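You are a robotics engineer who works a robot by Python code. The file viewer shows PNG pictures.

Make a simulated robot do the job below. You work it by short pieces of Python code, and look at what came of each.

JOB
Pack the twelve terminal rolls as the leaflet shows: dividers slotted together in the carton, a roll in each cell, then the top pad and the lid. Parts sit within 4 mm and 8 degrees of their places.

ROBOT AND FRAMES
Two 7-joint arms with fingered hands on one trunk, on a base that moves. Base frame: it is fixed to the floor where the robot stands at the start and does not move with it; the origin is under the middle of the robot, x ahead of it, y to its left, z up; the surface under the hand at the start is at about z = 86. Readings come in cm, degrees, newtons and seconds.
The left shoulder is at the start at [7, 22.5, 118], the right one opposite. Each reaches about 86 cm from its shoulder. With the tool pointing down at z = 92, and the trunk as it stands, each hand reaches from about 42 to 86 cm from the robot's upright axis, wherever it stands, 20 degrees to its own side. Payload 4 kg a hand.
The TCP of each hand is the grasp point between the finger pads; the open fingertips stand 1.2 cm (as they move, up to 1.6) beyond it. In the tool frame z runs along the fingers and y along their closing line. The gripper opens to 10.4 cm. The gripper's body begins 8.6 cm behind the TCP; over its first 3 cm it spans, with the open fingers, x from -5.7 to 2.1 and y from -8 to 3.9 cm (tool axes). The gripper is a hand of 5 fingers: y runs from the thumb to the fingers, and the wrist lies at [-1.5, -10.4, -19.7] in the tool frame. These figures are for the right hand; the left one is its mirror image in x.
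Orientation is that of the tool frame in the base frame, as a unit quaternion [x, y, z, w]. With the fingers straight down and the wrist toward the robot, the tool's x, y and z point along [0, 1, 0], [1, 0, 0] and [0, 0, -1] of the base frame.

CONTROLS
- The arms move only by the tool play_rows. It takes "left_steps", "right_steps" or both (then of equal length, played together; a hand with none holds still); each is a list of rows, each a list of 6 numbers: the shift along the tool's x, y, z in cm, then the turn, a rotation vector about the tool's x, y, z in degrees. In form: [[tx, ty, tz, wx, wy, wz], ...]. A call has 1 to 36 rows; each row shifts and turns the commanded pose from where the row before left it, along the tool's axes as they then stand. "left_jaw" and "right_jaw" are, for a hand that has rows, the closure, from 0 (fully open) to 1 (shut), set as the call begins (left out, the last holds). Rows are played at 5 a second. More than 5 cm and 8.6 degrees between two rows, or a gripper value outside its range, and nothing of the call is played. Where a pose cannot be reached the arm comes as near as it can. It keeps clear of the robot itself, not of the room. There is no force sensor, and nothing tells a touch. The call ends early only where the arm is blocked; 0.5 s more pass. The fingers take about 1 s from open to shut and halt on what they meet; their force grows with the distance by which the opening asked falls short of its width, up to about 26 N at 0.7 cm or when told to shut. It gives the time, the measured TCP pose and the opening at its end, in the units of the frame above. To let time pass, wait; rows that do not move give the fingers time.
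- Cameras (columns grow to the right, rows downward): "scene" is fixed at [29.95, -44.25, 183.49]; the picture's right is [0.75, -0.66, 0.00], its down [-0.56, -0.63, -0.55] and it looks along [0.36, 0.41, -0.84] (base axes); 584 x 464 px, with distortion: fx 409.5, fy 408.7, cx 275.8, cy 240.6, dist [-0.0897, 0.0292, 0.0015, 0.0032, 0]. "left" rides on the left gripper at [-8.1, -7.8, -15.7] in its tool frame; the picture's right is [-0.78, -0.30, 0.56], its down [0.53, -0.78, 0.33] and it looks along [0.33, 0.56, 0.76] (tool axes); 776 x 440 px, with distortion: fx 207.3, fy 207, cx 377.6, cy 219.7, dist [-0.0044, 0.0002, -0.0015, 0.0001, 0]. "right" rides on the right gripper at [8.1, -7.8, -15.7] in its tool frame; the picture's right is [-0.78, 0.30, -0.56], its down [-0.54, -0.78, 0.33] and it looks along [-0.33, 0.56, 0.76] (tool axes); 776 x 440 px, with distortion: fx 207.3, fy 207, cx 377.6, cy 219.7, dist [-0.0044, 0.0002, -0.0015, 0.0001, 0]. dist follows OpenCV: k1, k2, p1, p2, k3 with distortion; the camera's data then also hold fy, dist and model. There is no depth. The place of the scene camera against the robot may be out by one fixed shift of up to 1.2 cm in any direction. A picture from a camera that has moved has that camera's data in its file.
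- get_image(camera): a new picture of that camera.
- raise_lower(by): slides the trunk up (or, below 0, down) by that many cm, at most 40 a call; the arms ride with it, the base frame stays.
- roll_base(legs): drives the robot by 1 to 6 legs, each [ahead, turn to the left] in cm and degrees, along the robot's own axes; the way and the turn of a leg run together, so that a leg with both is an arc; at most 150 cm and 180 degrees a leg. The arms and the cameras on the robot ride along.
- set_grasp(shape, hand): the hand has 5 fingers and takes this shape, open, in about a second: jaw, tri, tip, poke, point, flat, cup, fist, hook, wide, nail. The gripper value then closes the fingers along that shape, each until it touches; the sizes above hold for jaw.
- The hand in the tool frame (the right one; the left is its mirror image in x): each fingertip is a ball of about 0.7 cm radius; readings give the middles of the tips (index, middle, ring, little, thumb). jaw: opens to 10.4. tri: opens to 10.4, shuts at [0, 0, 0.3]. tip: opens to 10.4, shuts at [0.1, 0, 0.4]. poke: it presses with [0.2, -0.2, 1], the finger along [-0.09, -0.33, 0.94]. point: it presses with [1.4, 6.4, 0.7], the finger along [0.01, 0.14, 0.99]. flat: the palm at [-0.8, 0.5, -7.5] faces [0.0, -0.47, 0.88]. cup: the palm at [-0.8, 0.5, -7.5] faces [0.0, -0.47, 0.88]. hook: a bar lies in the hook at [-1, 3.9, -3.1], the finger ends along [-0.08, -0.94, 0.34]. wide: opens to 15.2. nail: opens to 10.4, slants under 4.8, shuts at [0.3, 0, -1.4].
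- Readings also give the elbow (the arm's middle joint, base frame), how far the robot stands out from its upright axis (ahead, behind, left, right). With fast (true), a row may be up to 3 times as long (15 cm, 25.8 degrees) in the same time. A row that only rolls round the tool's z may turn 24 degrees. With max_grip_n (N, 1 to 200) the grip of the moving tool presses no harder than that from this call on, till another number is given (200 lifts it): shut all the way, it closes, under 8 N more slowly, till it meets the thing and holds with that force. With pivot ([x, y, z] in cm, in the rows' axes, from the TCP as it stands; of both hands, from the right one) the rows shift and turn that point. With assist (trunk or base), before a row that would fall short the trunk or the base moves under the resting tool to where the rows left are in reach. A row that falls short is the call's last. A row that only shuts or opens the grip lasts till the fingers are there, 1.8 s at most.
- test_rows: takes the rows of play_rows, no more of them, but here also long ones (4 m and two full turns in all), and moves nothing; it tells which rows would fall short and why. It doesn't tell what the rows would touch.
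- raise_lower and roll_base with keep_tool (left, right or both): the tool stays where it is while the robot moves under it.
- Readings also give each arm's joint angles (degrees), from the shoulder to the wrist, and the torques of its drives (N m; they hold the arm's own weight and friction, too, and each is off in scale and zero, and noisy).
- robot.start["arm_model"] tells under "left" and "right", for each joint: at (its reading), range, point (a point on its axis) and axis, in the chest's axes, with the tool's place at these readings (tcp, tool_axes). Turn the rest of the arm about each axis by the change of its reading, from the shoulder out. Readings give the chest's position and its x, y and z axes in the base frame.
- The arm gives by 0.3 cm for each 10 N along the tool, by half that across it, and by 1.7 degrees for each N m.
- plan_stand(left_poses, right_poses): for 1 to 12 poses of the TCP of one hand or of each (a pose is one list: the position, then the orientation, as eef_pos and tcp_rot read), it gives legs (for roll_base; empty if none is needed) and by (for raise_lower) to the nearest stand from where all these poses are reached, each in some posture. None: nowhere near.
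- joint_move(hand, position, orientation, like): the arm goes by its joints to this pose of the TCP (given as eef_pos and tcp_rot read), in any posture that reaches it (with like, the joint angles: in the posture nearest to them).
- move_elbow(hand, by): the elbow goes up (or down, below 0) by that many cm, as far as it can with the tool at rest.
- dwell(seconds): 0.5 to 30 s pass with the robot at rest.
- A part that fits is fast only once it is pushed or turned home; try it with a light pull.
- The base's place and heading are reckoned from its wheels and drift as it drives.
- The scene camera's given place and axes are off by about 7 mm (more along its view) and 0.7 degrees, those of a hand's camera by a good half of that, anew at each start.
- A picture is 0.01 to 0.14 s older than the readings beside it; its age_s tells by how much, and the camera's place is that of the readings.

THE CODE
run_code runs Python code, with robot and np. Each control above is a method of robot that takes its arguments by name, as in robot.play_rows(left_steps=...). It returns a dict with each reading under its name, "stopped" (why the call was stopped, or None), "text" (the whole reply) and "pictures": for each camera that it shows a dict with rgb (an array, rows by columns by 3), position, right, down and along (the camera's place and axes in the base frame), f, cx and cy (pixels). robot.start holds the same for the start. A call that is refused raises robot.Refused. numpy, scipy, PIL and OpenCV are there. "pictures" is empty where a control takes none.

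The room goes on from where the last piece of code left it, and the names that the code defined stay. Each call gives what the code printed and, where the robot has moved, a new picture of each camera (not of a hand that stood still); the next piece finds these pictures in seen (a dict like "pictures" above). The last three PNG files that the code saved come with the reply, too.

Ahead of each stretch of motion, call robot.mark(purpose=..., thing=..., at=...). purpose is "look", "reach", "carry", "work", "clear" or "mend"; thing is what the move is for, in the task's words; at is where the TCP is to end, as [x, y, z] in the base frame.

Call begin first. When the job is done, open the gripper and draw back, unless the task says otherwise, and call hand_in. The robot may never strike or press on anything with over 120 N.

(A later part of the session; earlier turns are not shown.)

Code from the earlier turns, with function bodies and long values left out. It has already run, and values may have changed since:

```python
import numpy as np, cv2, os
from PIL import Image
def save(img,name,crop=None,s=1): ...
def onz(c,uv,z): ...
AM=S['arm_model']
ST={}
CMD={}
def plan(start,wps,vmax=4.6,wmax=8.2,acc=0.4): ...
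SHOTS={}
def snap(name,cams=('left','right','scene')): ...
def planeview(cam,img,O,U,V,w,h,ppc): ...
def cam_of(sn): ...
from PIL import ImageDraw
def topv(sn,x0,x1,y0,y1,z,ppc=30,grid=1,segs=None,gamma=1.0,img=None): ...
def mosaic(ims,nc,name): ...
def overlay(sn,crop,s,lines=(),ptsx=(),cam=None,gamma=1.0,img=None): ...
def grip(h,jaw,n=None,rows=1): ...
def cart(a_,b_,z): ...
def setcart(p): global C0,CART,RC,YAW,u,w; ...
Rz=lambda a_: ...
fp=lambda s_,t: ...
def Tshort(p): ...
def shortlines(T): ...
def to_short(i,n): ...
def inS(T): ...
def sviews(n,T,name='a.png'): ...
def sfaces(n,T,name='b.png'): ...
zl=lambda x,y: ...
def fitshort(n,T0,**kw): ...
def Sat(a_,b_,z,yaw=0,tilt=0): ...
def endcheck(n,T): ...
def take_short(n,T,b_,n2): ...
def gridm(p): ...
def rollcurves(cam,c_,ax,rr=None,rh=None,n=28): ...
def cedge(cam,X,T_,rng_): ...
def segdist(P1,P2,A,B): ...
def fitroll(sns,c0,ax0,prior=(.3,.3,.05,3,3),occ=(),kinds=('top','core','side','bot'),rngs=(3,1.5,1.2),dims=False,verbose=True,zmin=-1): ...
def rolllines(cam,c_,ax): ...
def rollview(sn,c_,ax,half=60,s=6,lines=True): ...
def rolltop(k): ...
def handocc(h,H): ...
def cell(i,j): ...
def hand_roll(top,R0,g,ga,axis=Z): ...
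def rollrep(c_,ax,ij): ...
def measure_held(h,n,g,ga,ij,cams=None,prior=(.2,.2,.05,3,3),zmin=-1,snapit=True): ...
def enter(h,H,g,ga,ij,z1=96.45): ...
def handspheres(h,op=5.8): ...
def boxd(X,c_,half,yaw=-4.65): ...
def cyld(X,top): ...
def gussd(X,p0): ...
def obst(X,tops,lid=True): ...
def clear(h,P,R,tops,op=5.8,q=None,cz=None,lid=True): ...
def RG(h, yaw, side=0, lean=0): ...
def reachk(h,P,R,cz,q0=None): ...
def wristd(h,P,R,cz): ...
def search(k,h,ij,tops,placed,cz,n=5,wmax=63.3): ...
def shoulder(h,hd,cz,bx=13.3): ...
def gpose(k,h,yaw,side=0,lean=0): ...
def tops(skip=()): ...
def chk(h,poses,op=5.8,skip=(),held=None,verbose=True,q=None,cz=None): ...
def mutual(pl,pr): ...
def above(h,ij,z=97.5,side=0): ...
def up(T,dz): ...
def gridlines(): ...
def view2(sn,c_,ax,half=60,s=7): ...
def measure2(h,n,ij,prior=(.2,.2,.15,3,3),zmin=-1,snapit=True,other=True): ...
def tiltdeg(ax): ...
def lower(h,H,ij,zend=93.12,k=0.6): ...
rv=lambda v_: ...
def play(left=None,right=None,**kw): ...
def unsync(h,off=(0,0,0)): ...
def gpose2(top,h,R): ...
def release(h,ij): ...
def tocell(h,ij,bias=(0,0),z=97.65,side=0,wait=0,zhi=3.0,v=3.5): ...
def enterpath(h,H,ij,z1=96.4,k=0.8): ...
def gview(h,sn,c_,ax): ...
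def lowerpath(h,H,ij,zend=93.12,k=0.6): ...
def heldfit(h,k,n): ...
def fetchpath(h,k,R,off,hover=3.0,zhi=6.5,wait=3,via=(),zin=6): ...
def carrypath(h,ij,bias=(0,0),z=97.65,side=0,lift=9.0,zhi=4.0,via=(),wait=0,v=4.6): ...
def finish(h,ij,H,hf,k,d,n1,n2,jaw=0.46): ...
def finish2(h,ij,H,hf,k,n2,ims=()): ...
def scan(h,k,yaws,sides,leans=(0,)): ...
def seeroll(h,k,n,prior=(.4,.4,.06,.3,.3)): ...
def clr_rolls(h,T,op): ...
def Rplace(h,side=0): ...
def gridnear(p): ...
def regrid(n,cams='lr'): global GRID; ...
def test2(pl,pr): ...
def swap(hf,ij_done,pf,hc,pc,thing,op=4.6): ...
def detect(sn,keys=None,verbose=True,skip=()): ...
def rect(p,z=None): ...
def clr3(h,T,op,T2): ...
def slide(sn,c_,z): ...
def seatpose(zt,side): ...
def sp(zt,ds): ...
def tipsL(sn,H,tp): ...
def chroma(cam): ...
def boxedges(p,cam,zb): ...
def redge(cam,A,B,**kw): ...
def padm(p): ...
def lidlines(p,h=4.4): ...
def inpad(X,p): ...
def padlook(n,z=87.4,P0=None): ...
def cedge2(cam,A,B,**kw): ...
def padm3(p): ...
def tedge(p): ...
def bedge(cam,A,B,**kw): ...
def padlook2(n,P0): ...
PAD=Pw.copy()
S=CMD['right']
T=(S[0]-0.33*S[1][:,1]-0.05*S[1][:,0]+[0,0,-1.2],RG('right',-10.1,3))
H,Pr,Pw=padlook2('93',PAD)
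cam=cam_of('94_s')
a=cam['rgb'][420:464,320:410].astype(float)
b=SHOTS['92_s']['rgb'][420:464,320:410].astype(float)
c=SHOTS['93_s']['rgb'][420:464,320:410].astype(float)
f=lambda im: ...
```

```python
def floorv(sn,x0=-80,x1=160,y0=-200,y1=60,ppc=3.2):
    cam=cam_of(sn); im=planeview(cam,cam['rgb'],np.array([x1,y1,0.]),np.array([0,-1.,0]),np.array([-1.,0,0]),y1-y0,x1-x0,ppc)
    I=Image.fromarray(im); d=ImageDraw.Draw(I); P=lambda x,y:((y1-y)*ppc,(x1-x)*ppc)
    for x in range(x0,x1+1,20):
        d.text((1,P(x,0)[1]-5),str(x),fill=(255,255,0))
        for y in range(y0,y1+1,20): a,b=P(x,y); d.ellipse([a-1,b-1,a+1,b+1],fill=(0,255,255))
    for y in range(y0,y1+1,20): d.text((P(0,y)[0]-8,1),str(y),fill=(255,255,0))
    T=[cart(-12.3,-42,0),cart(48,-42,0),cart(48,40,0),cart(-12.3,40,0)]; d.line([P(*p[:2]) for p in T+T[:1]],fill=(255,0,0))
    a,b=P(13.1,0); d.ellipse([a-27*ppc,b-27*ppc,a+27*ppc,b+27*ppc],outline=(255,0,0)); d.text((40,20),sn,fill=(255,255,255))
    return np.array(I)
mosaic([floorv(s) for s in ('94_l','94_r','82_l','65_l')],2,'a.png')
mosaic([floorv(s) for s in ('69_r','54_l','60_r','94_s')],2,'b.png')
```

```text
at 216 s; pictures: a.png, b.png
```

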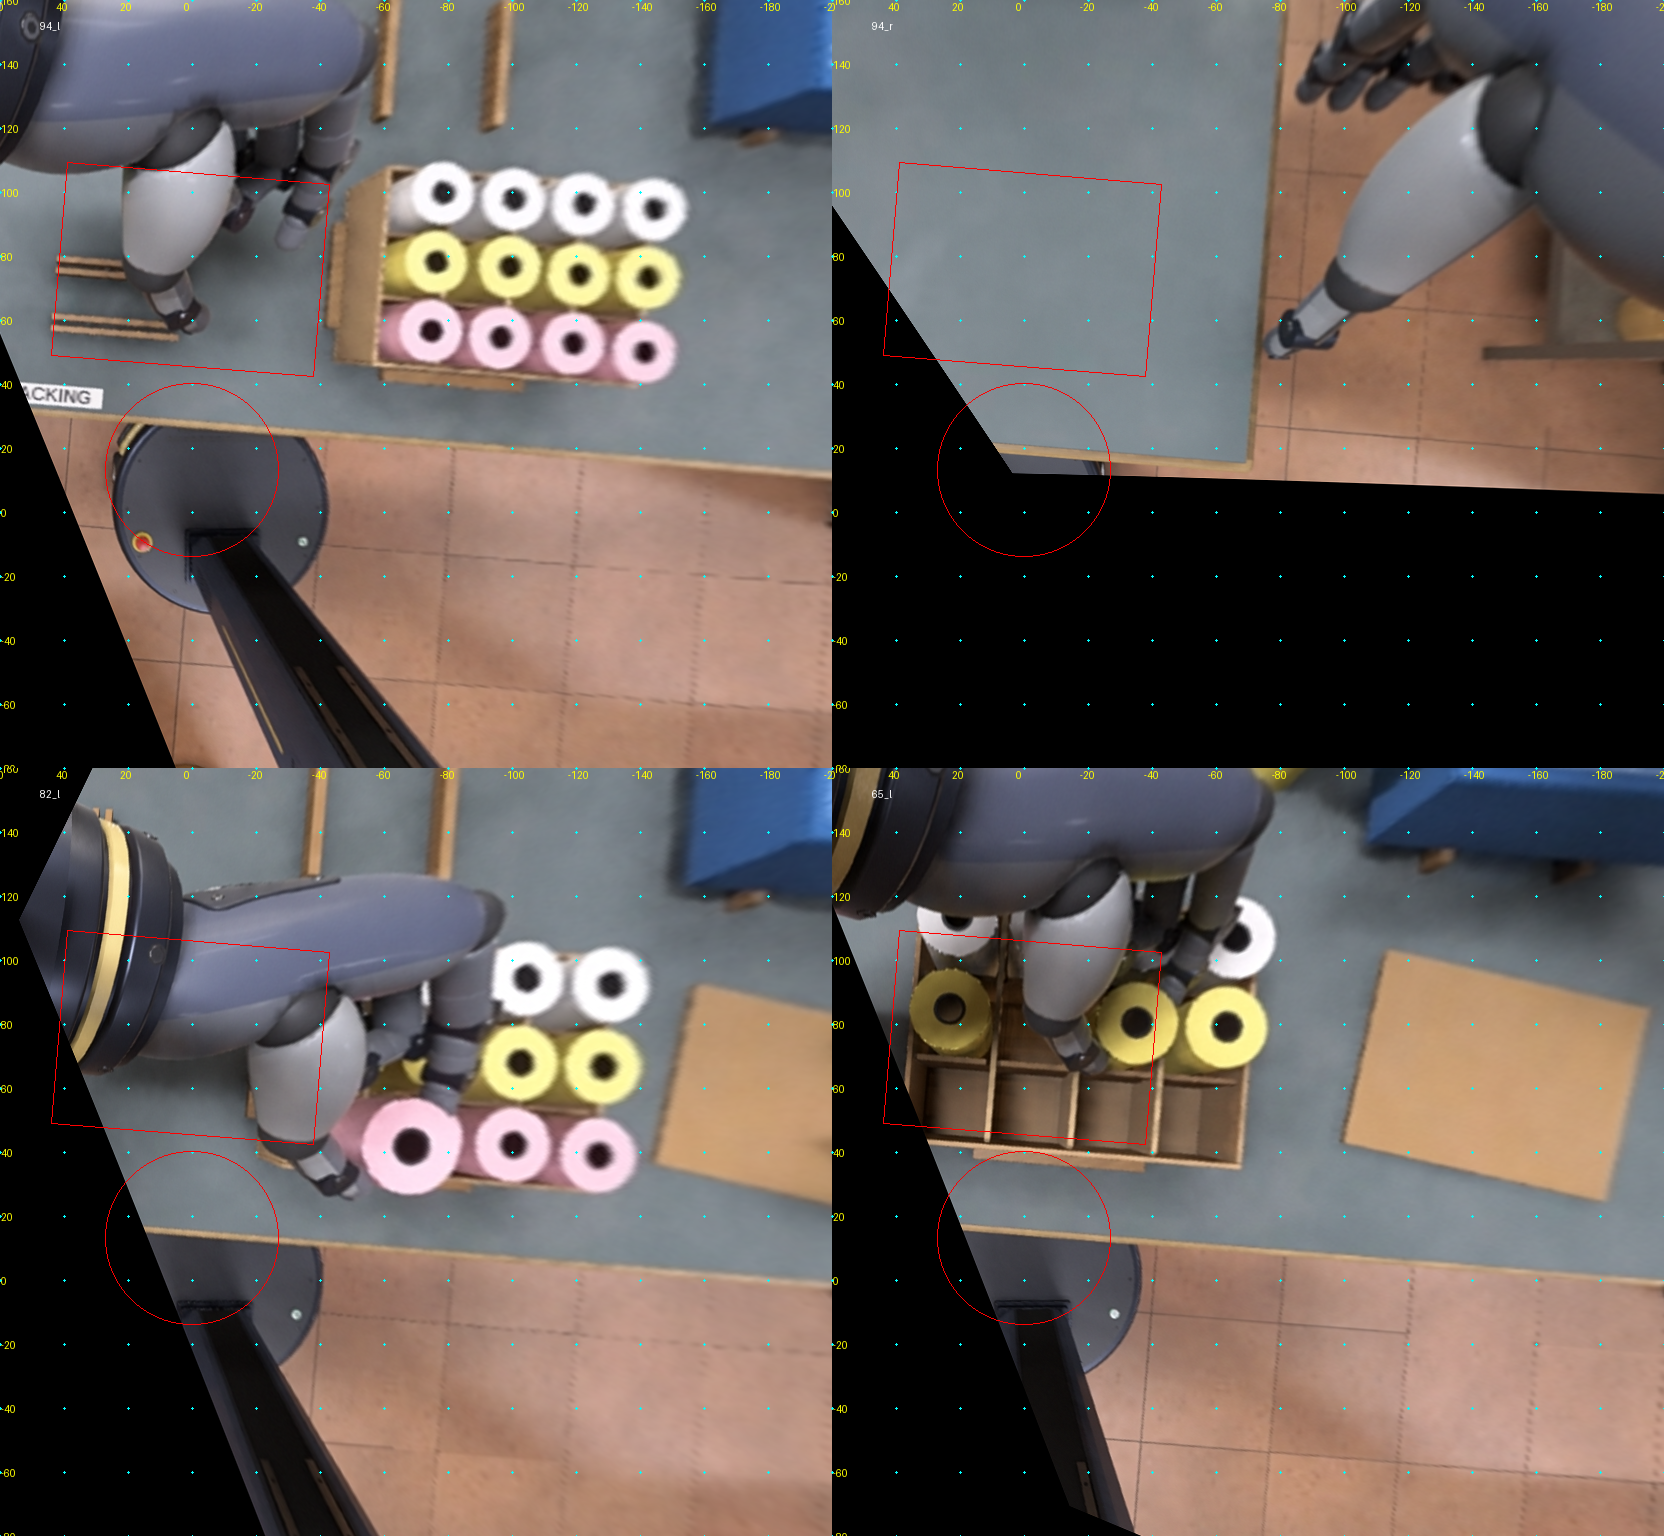

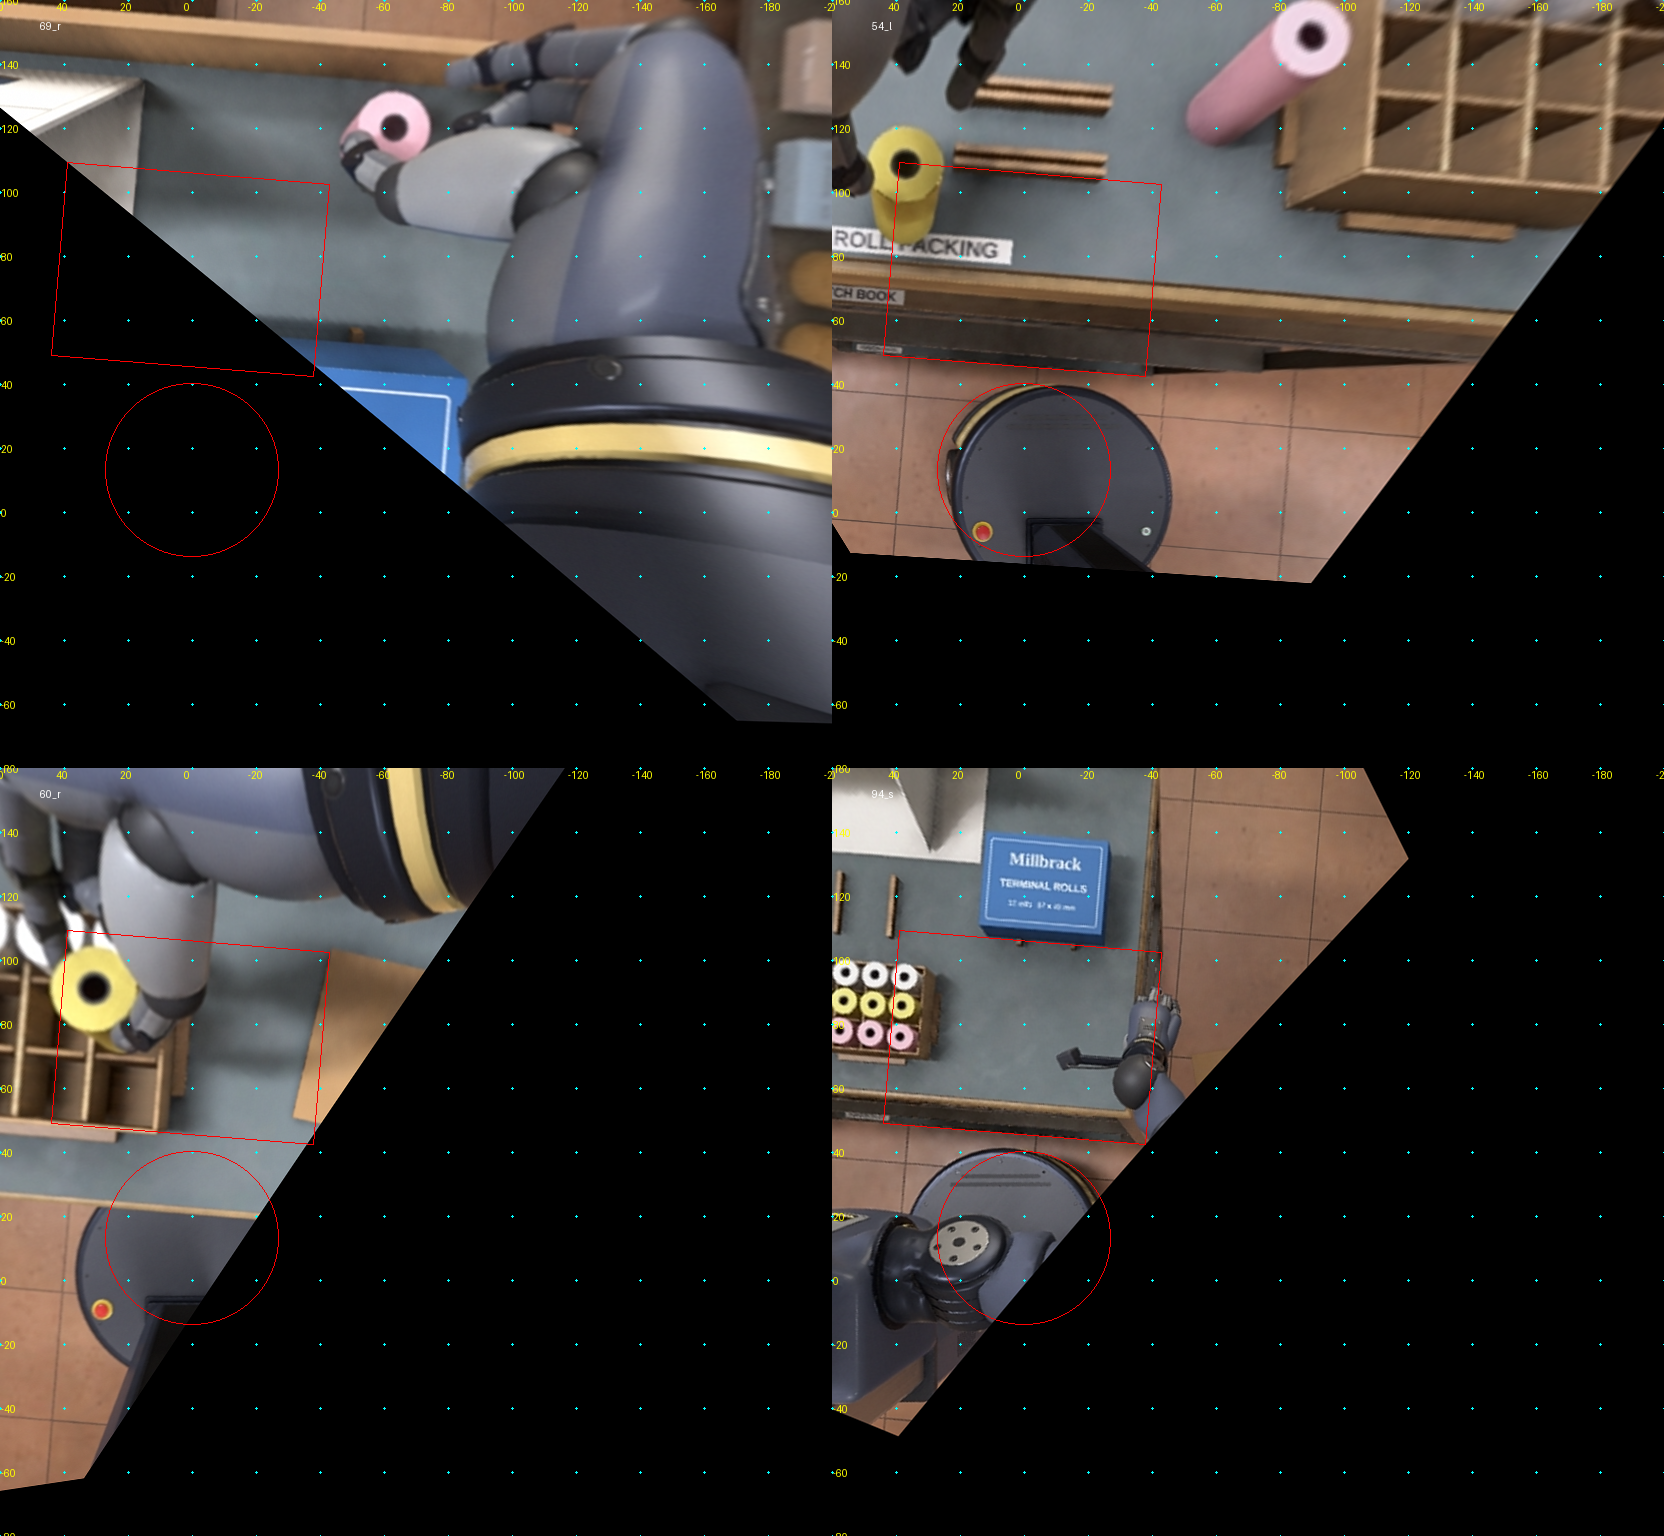

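```python
def z(sn,c,h=24,s=18,g=.7): return overlay(sn,(c[0]-h,c[1]-h,c[0]+h,c[1]+h),s,gamma=g)
mosaic([z('72_l',(462,52)),z('74_l',(460,62)),z('48_l',(436,72)),z('63_l',(262,155)),z('76_l',(462,48)),z('74_r',(352,112))],3,'a.png')
mosaic([z('45_r',(352,318)),z('45_r',(394,205)),z('79_l',(385,296)),z('85_r',(352,350)),z('66_r',(425,135)),z('93_r',(352,320))],3,'b.png')
```

```text
at 216 s; pictures: none, as the robot has not moved
```

View a.png

```text
The path a.png is not an absolute path, it should start with `/`. Maybe you meant /a.png?
```

```python
import os; print(os.getcwd())
mosaic([z('72_l',(462,52),s=12),z('74_l',(460,62),s=12),z('48_l',(436,72),s=12),z('63_l',(262,155),s=12),z('76_l',(462,48),s=12),z('74_r',(352,112),s=12)],3,'n1.png')
mosaic([z('45_r',(352,318),s=12),z('45_r',(394,205),s=12),z('79_l',(385,296),s=12),z('85_r',(352,350),s=12),z('66_r',(425,135),s=12),z('93_r',(352,320),s=12)],3,'n2.png')
```

```text
/workdir/runs/start0
at 216 s; pictures: n1.png, n2.png
```

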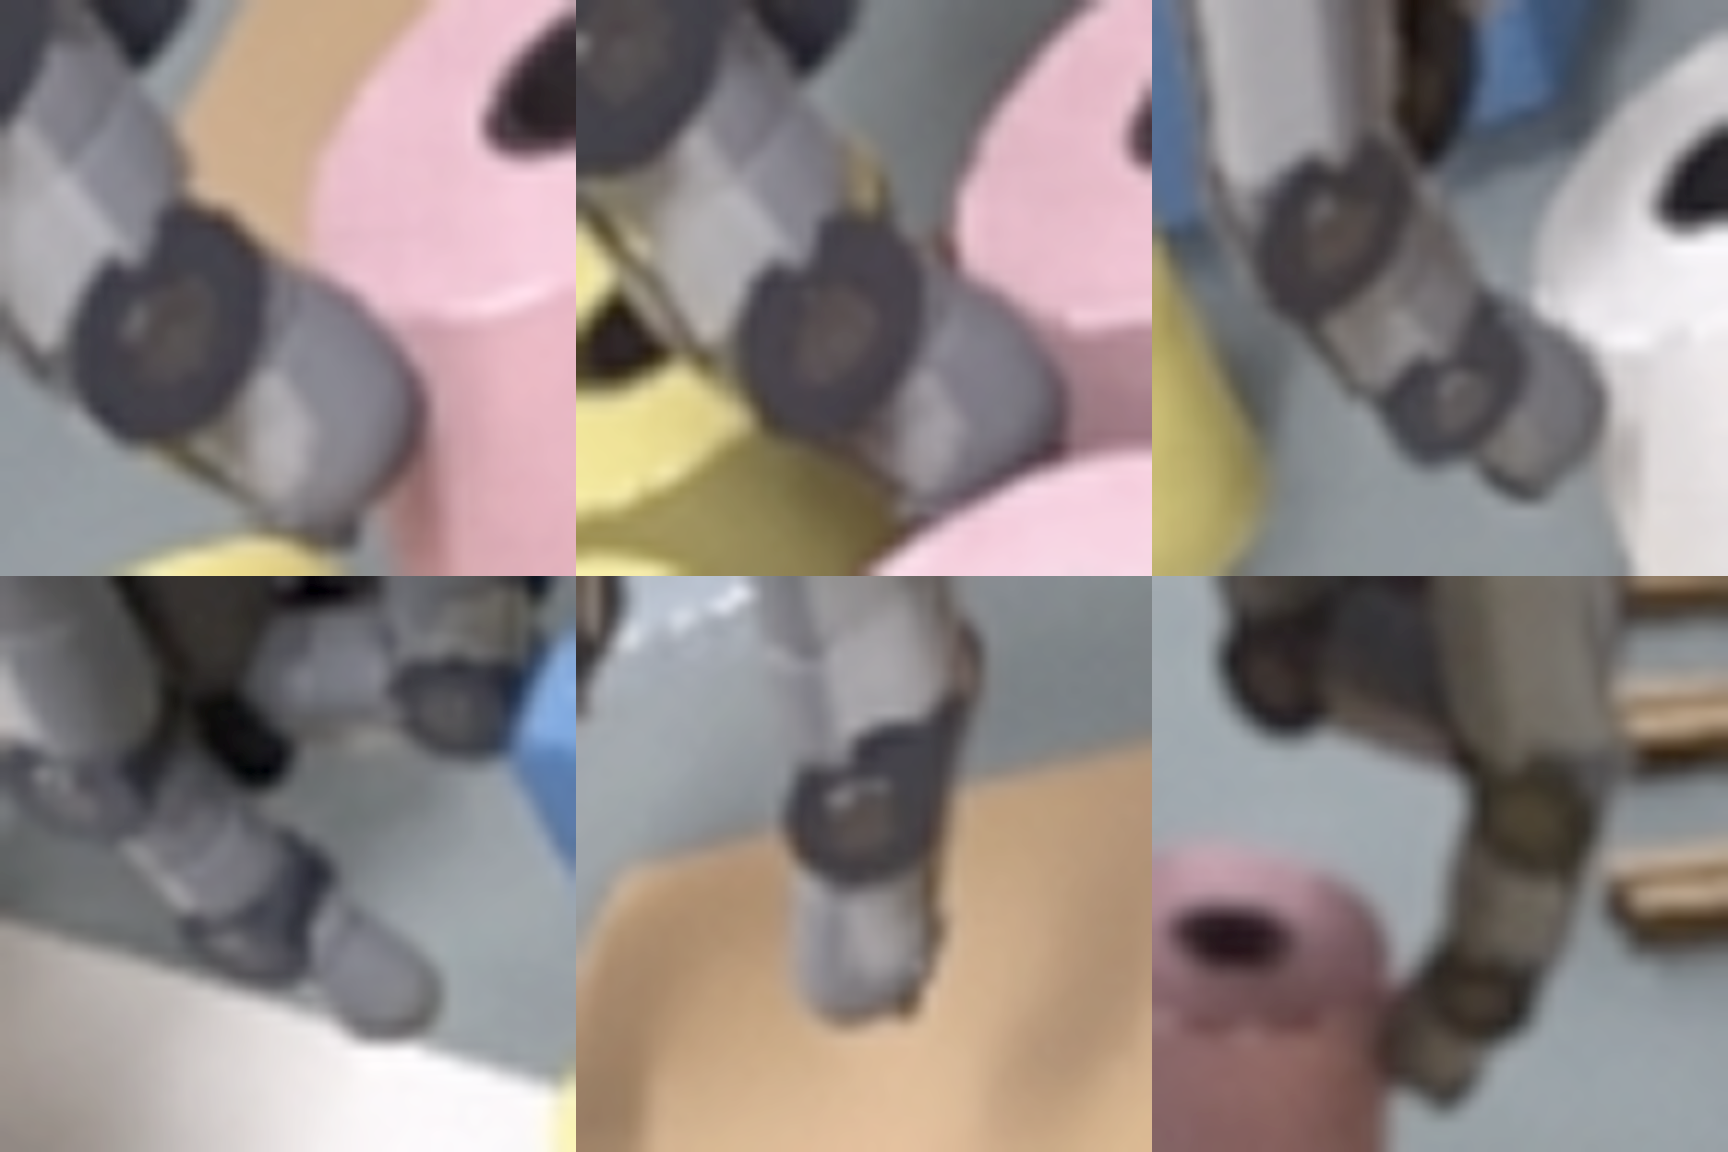

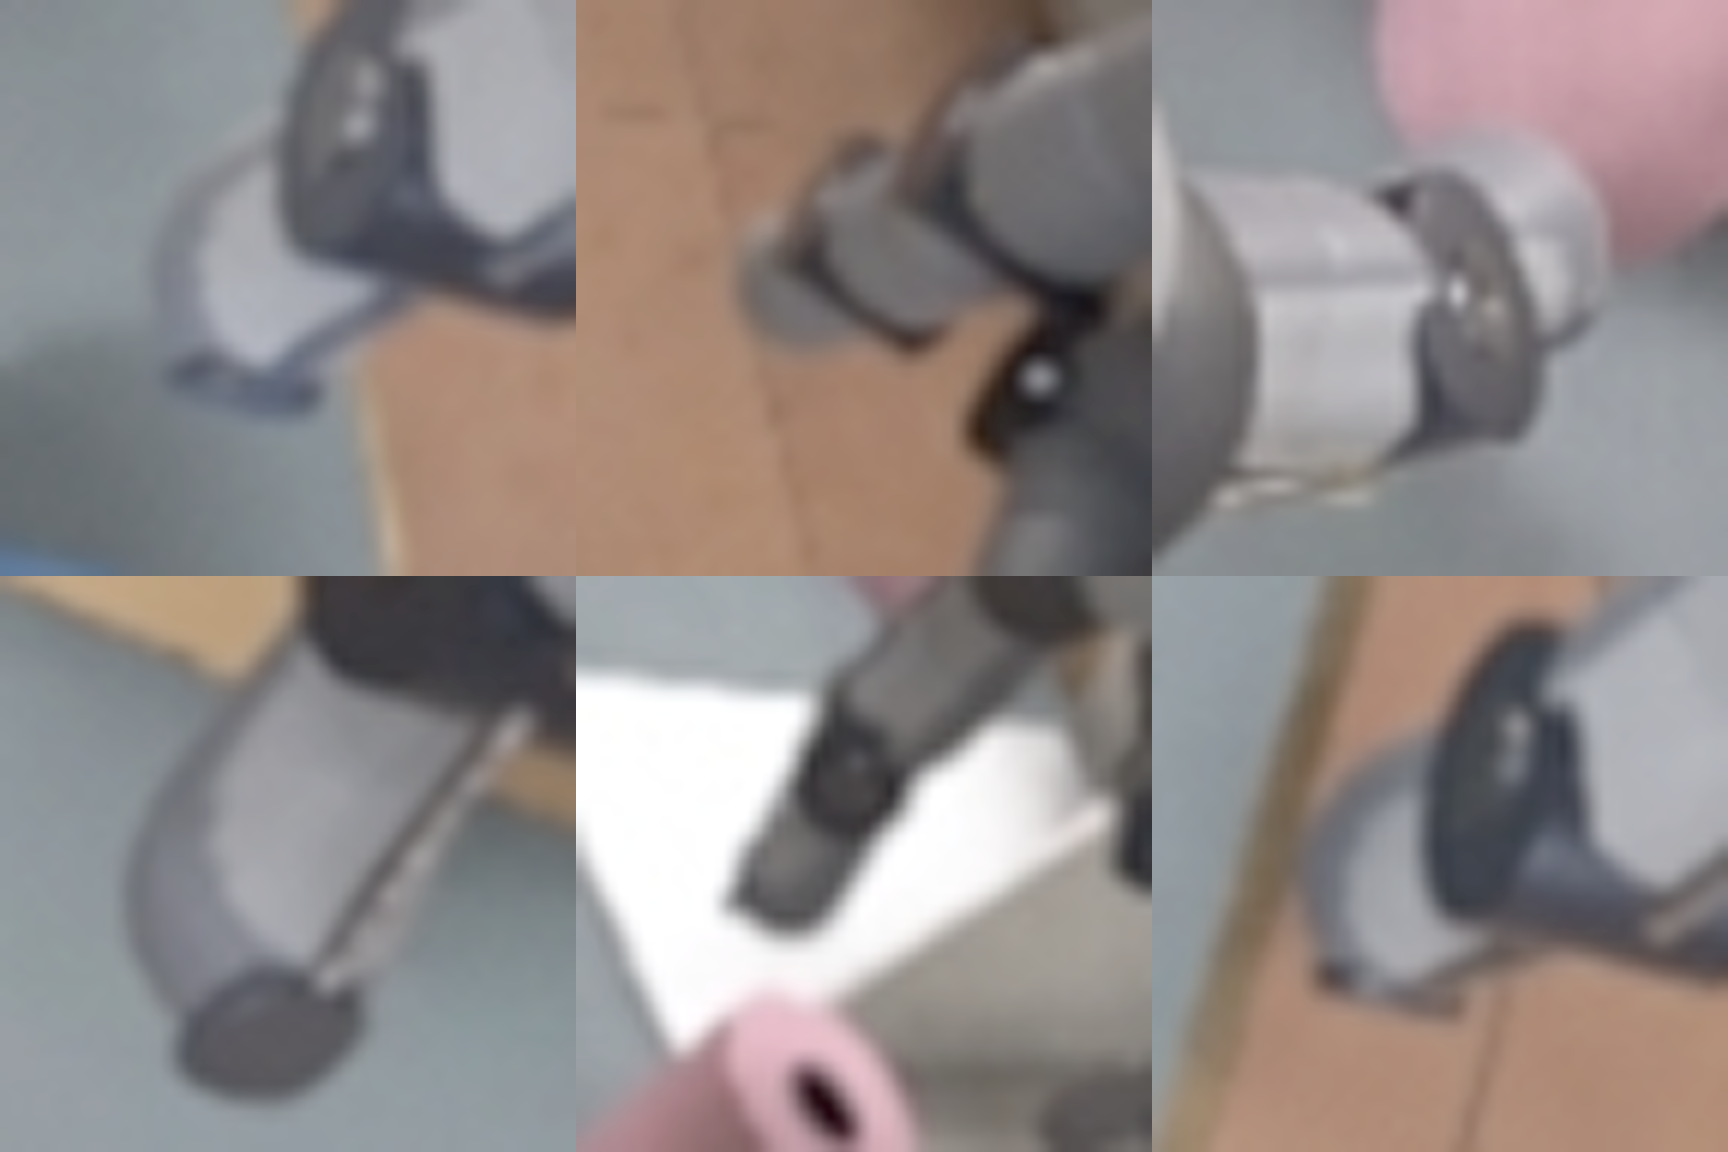

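```python
robot.mark(purpose='mend',thing='top pad',at=[52,-47,100])
unsync('right'); S=CMD['right']; T=(np.array([52,-47.,100]),RG('right',-10))
play(right=plan(S,[(S[0]+[0,-1.2,3],S[1],1.5,2.0),(*T,0,3.5)]))
snap('95')
cam=cam_of('95_r'); a=cam['rgb'].astype(float)
mosaic([topv('95_r',35,95,-90,-30,0.3,ppc=14,grid=5),overlay('95_r',(230,220,370,360),6)],2,'n1.png')
print(ST['stands out'],ST['right_elbow'],ST['left_elbow'])
```

```text
right t 218.0 P [ 52.31 -46.77 100.11] dP [0.31 0.23 0.11] dR [0.01 0.16 0.02] w 10.99 q [51.3, 112.3, -55.7, 126.3, -101.6, 48.5, -142.9] cz 117.05
[53.0, 27.0, 60.2, 60.5] [12.16, -53.7, 124.85] [31.82, 52.95, 121.97]
at 218 s; pictures: scene, right, n1.png
```

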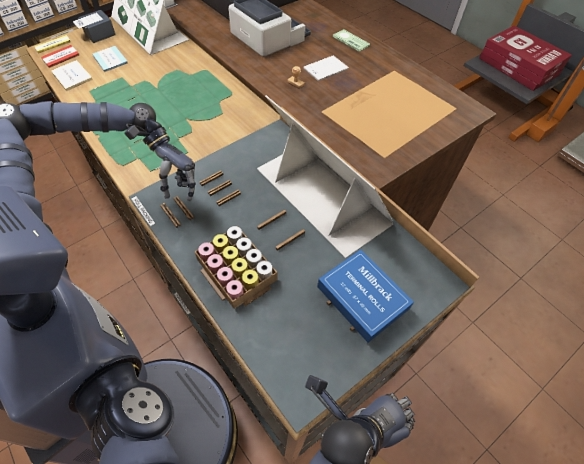

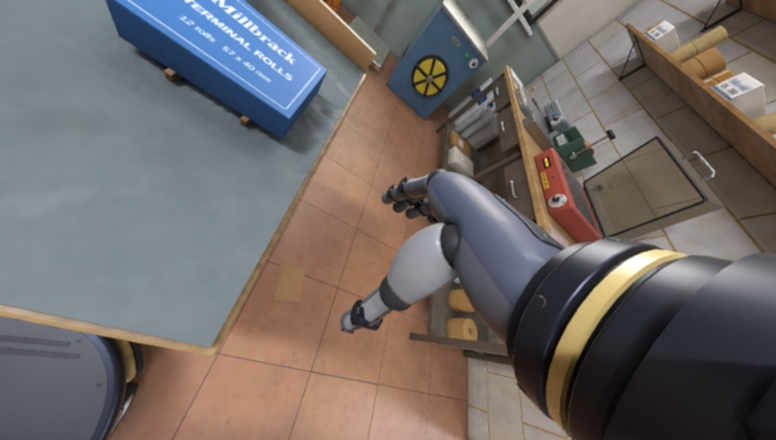

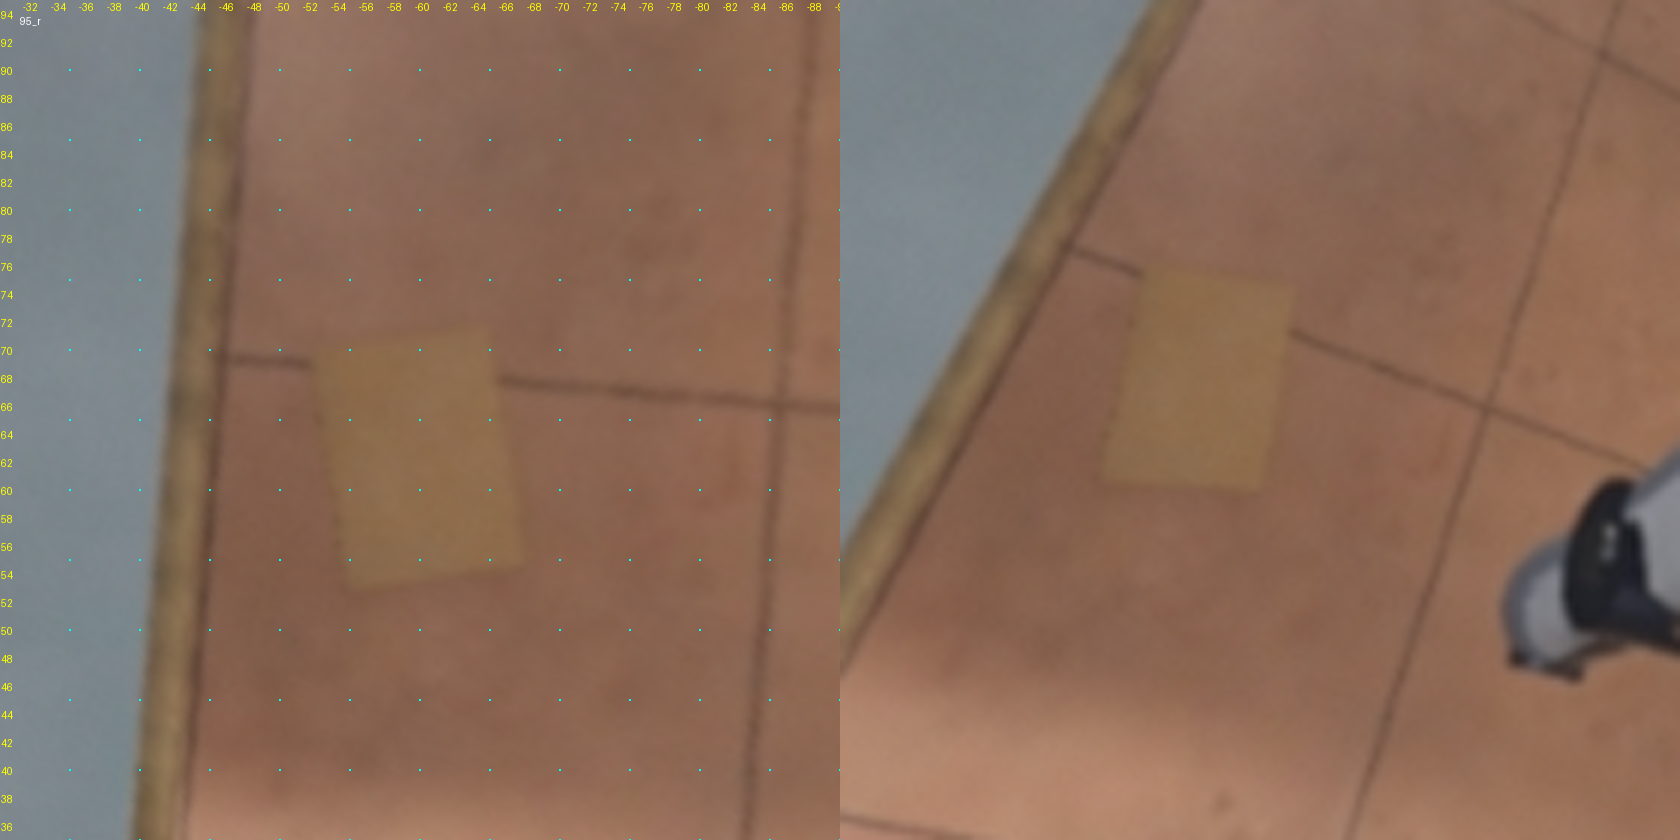

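```python
import inspect
snap('96')
save(SHOTS['96_r']['rgb'],'v96r.png',s=1.6); save(SHOTS['96_s']['rgb'],'v96s.png',s=2); save(SHOTS['96_l']['rgb'],'v96l.png',s=1.6)
for h in ('left','right'):
    m=AM[h]; print(h,m['range']); print(np.array(m['point']).round(1))
```

```text
left [[-66.0, 170.0], [-23.0, 147.0], [-147.0, 147.0], [2.0, 144.0], [-164.0, 164.0], [-115.0, 115.0], [-172.0, 172.0]]
[[ 7.  15.5  0. ]
 [ 7.  22.5  0. ]
 [13.9 29.3 -1.8]
 [31.1 44.6 -4.5]
 [36.2 40.8  3.4]
 [43.5 30.1 20.1]
 [46.8 30.1 15.7]]
right [[-66.0, 170.0], [-23.0, 147.0], [-147.0, 147.0], [2.0, 144.0], [-164.0, 164.0], [-115.0, 115.0], [-172.0, 172.0]]
[[  7.  -15.5   0. ]
 [  7.  -22.5   0. ]
 [ 13.5 -29.9   0.4]
 [ 29.9 -46.2   2.6]
 [ 36.1 -41.1   8.8]
 [ 46.  -27.7  21.7]
 [ 49.3 -27.7  17.3]]
at 218 s; pictures: v96r.png, v96s.png, v96l.png
```

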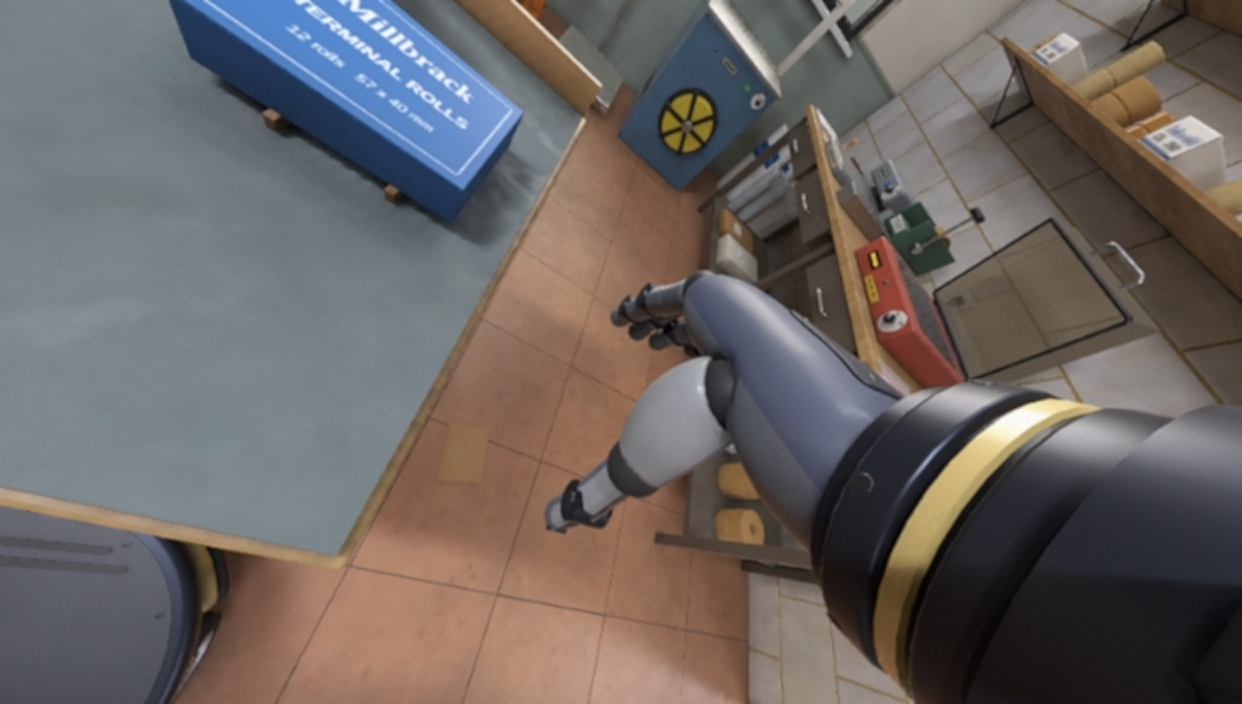

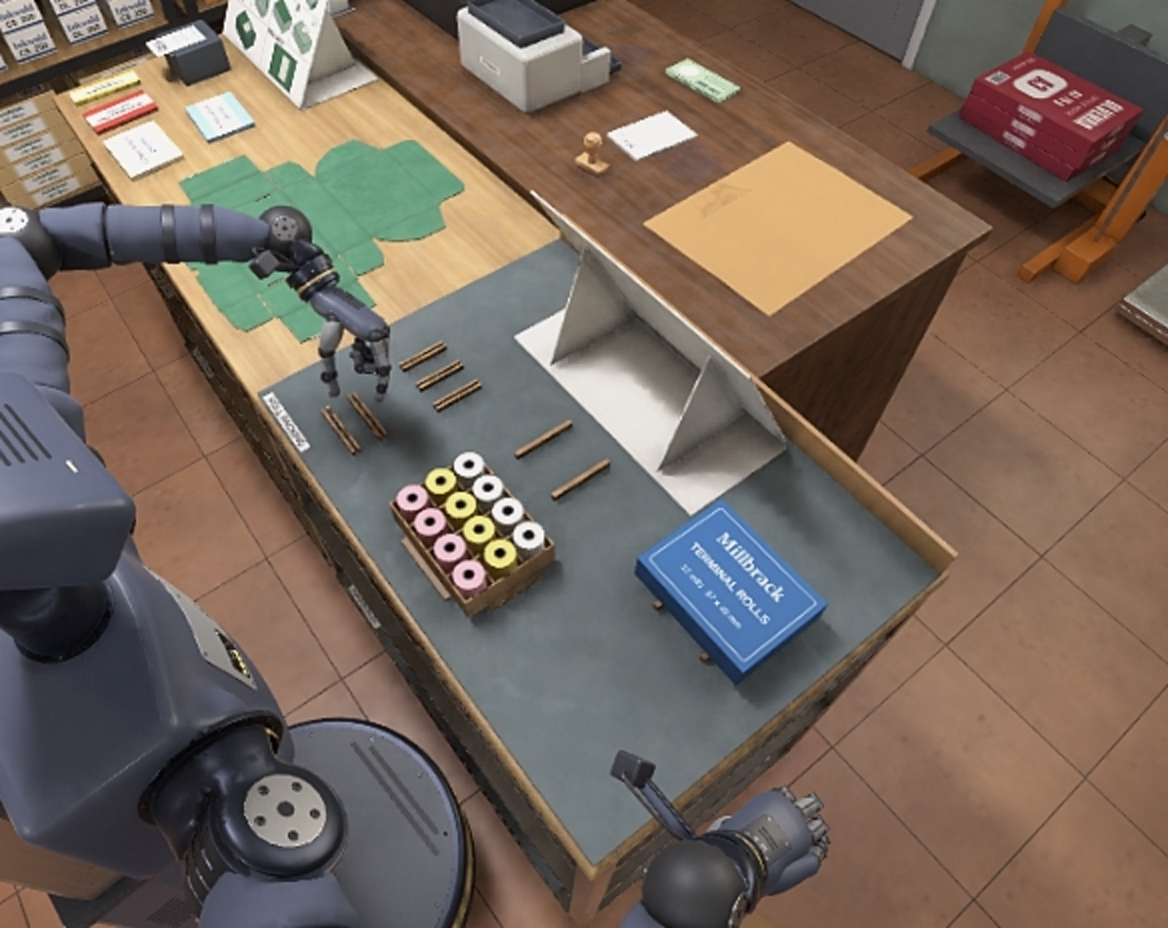

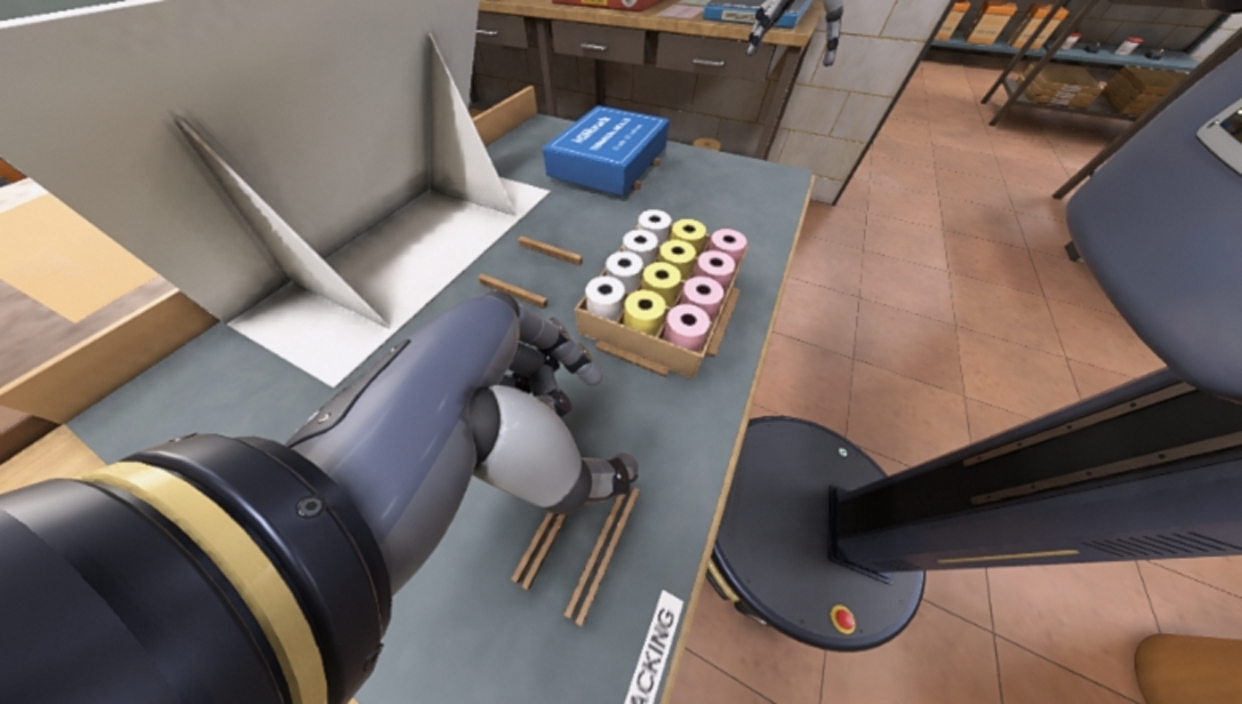

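```python
A=floorv('96_r',-60,160,-200,20,3.6); B=floorv('96_l',-60,160,-200,20,3.6)
Image.fromarray(np.hstack([A,B])).save('fl96.png')
print(sorted(SHOTS.keys(),key=lambda s:(len(s),s))[:12], [k for k in SHOTS if k[0]=='9'])
save(SHOTS['96_r']['rgb'],'z96r.png',crop=(300,150,480,360),s=5)
k0=[k for k in SHOTS if k.endswith('_s')][0]; save(SHOTS[k0]['rgb'],'z0s.png',s=2); print(k0)
```

```text
['0_l', '0_r', '0_s', '1_l', '1_r', '2_l', '2_r', '2_s', '3_l', '3_r', '3_s', '4_l'] ['9_l', '9_r', '9_s', '90_l', '90_r', '90_s', '91_l', '91_r', '91_s', '92_l', '92_r', '92_s', '93_l', '93_r', '93_s', '94_l', '94_r', '94_s', '95_l', '95_r', '95_s', '96_l', '96_r', '96_s']
0_s
at 218 s; pictures: fl96.png, z96r.png, z0s.png
```

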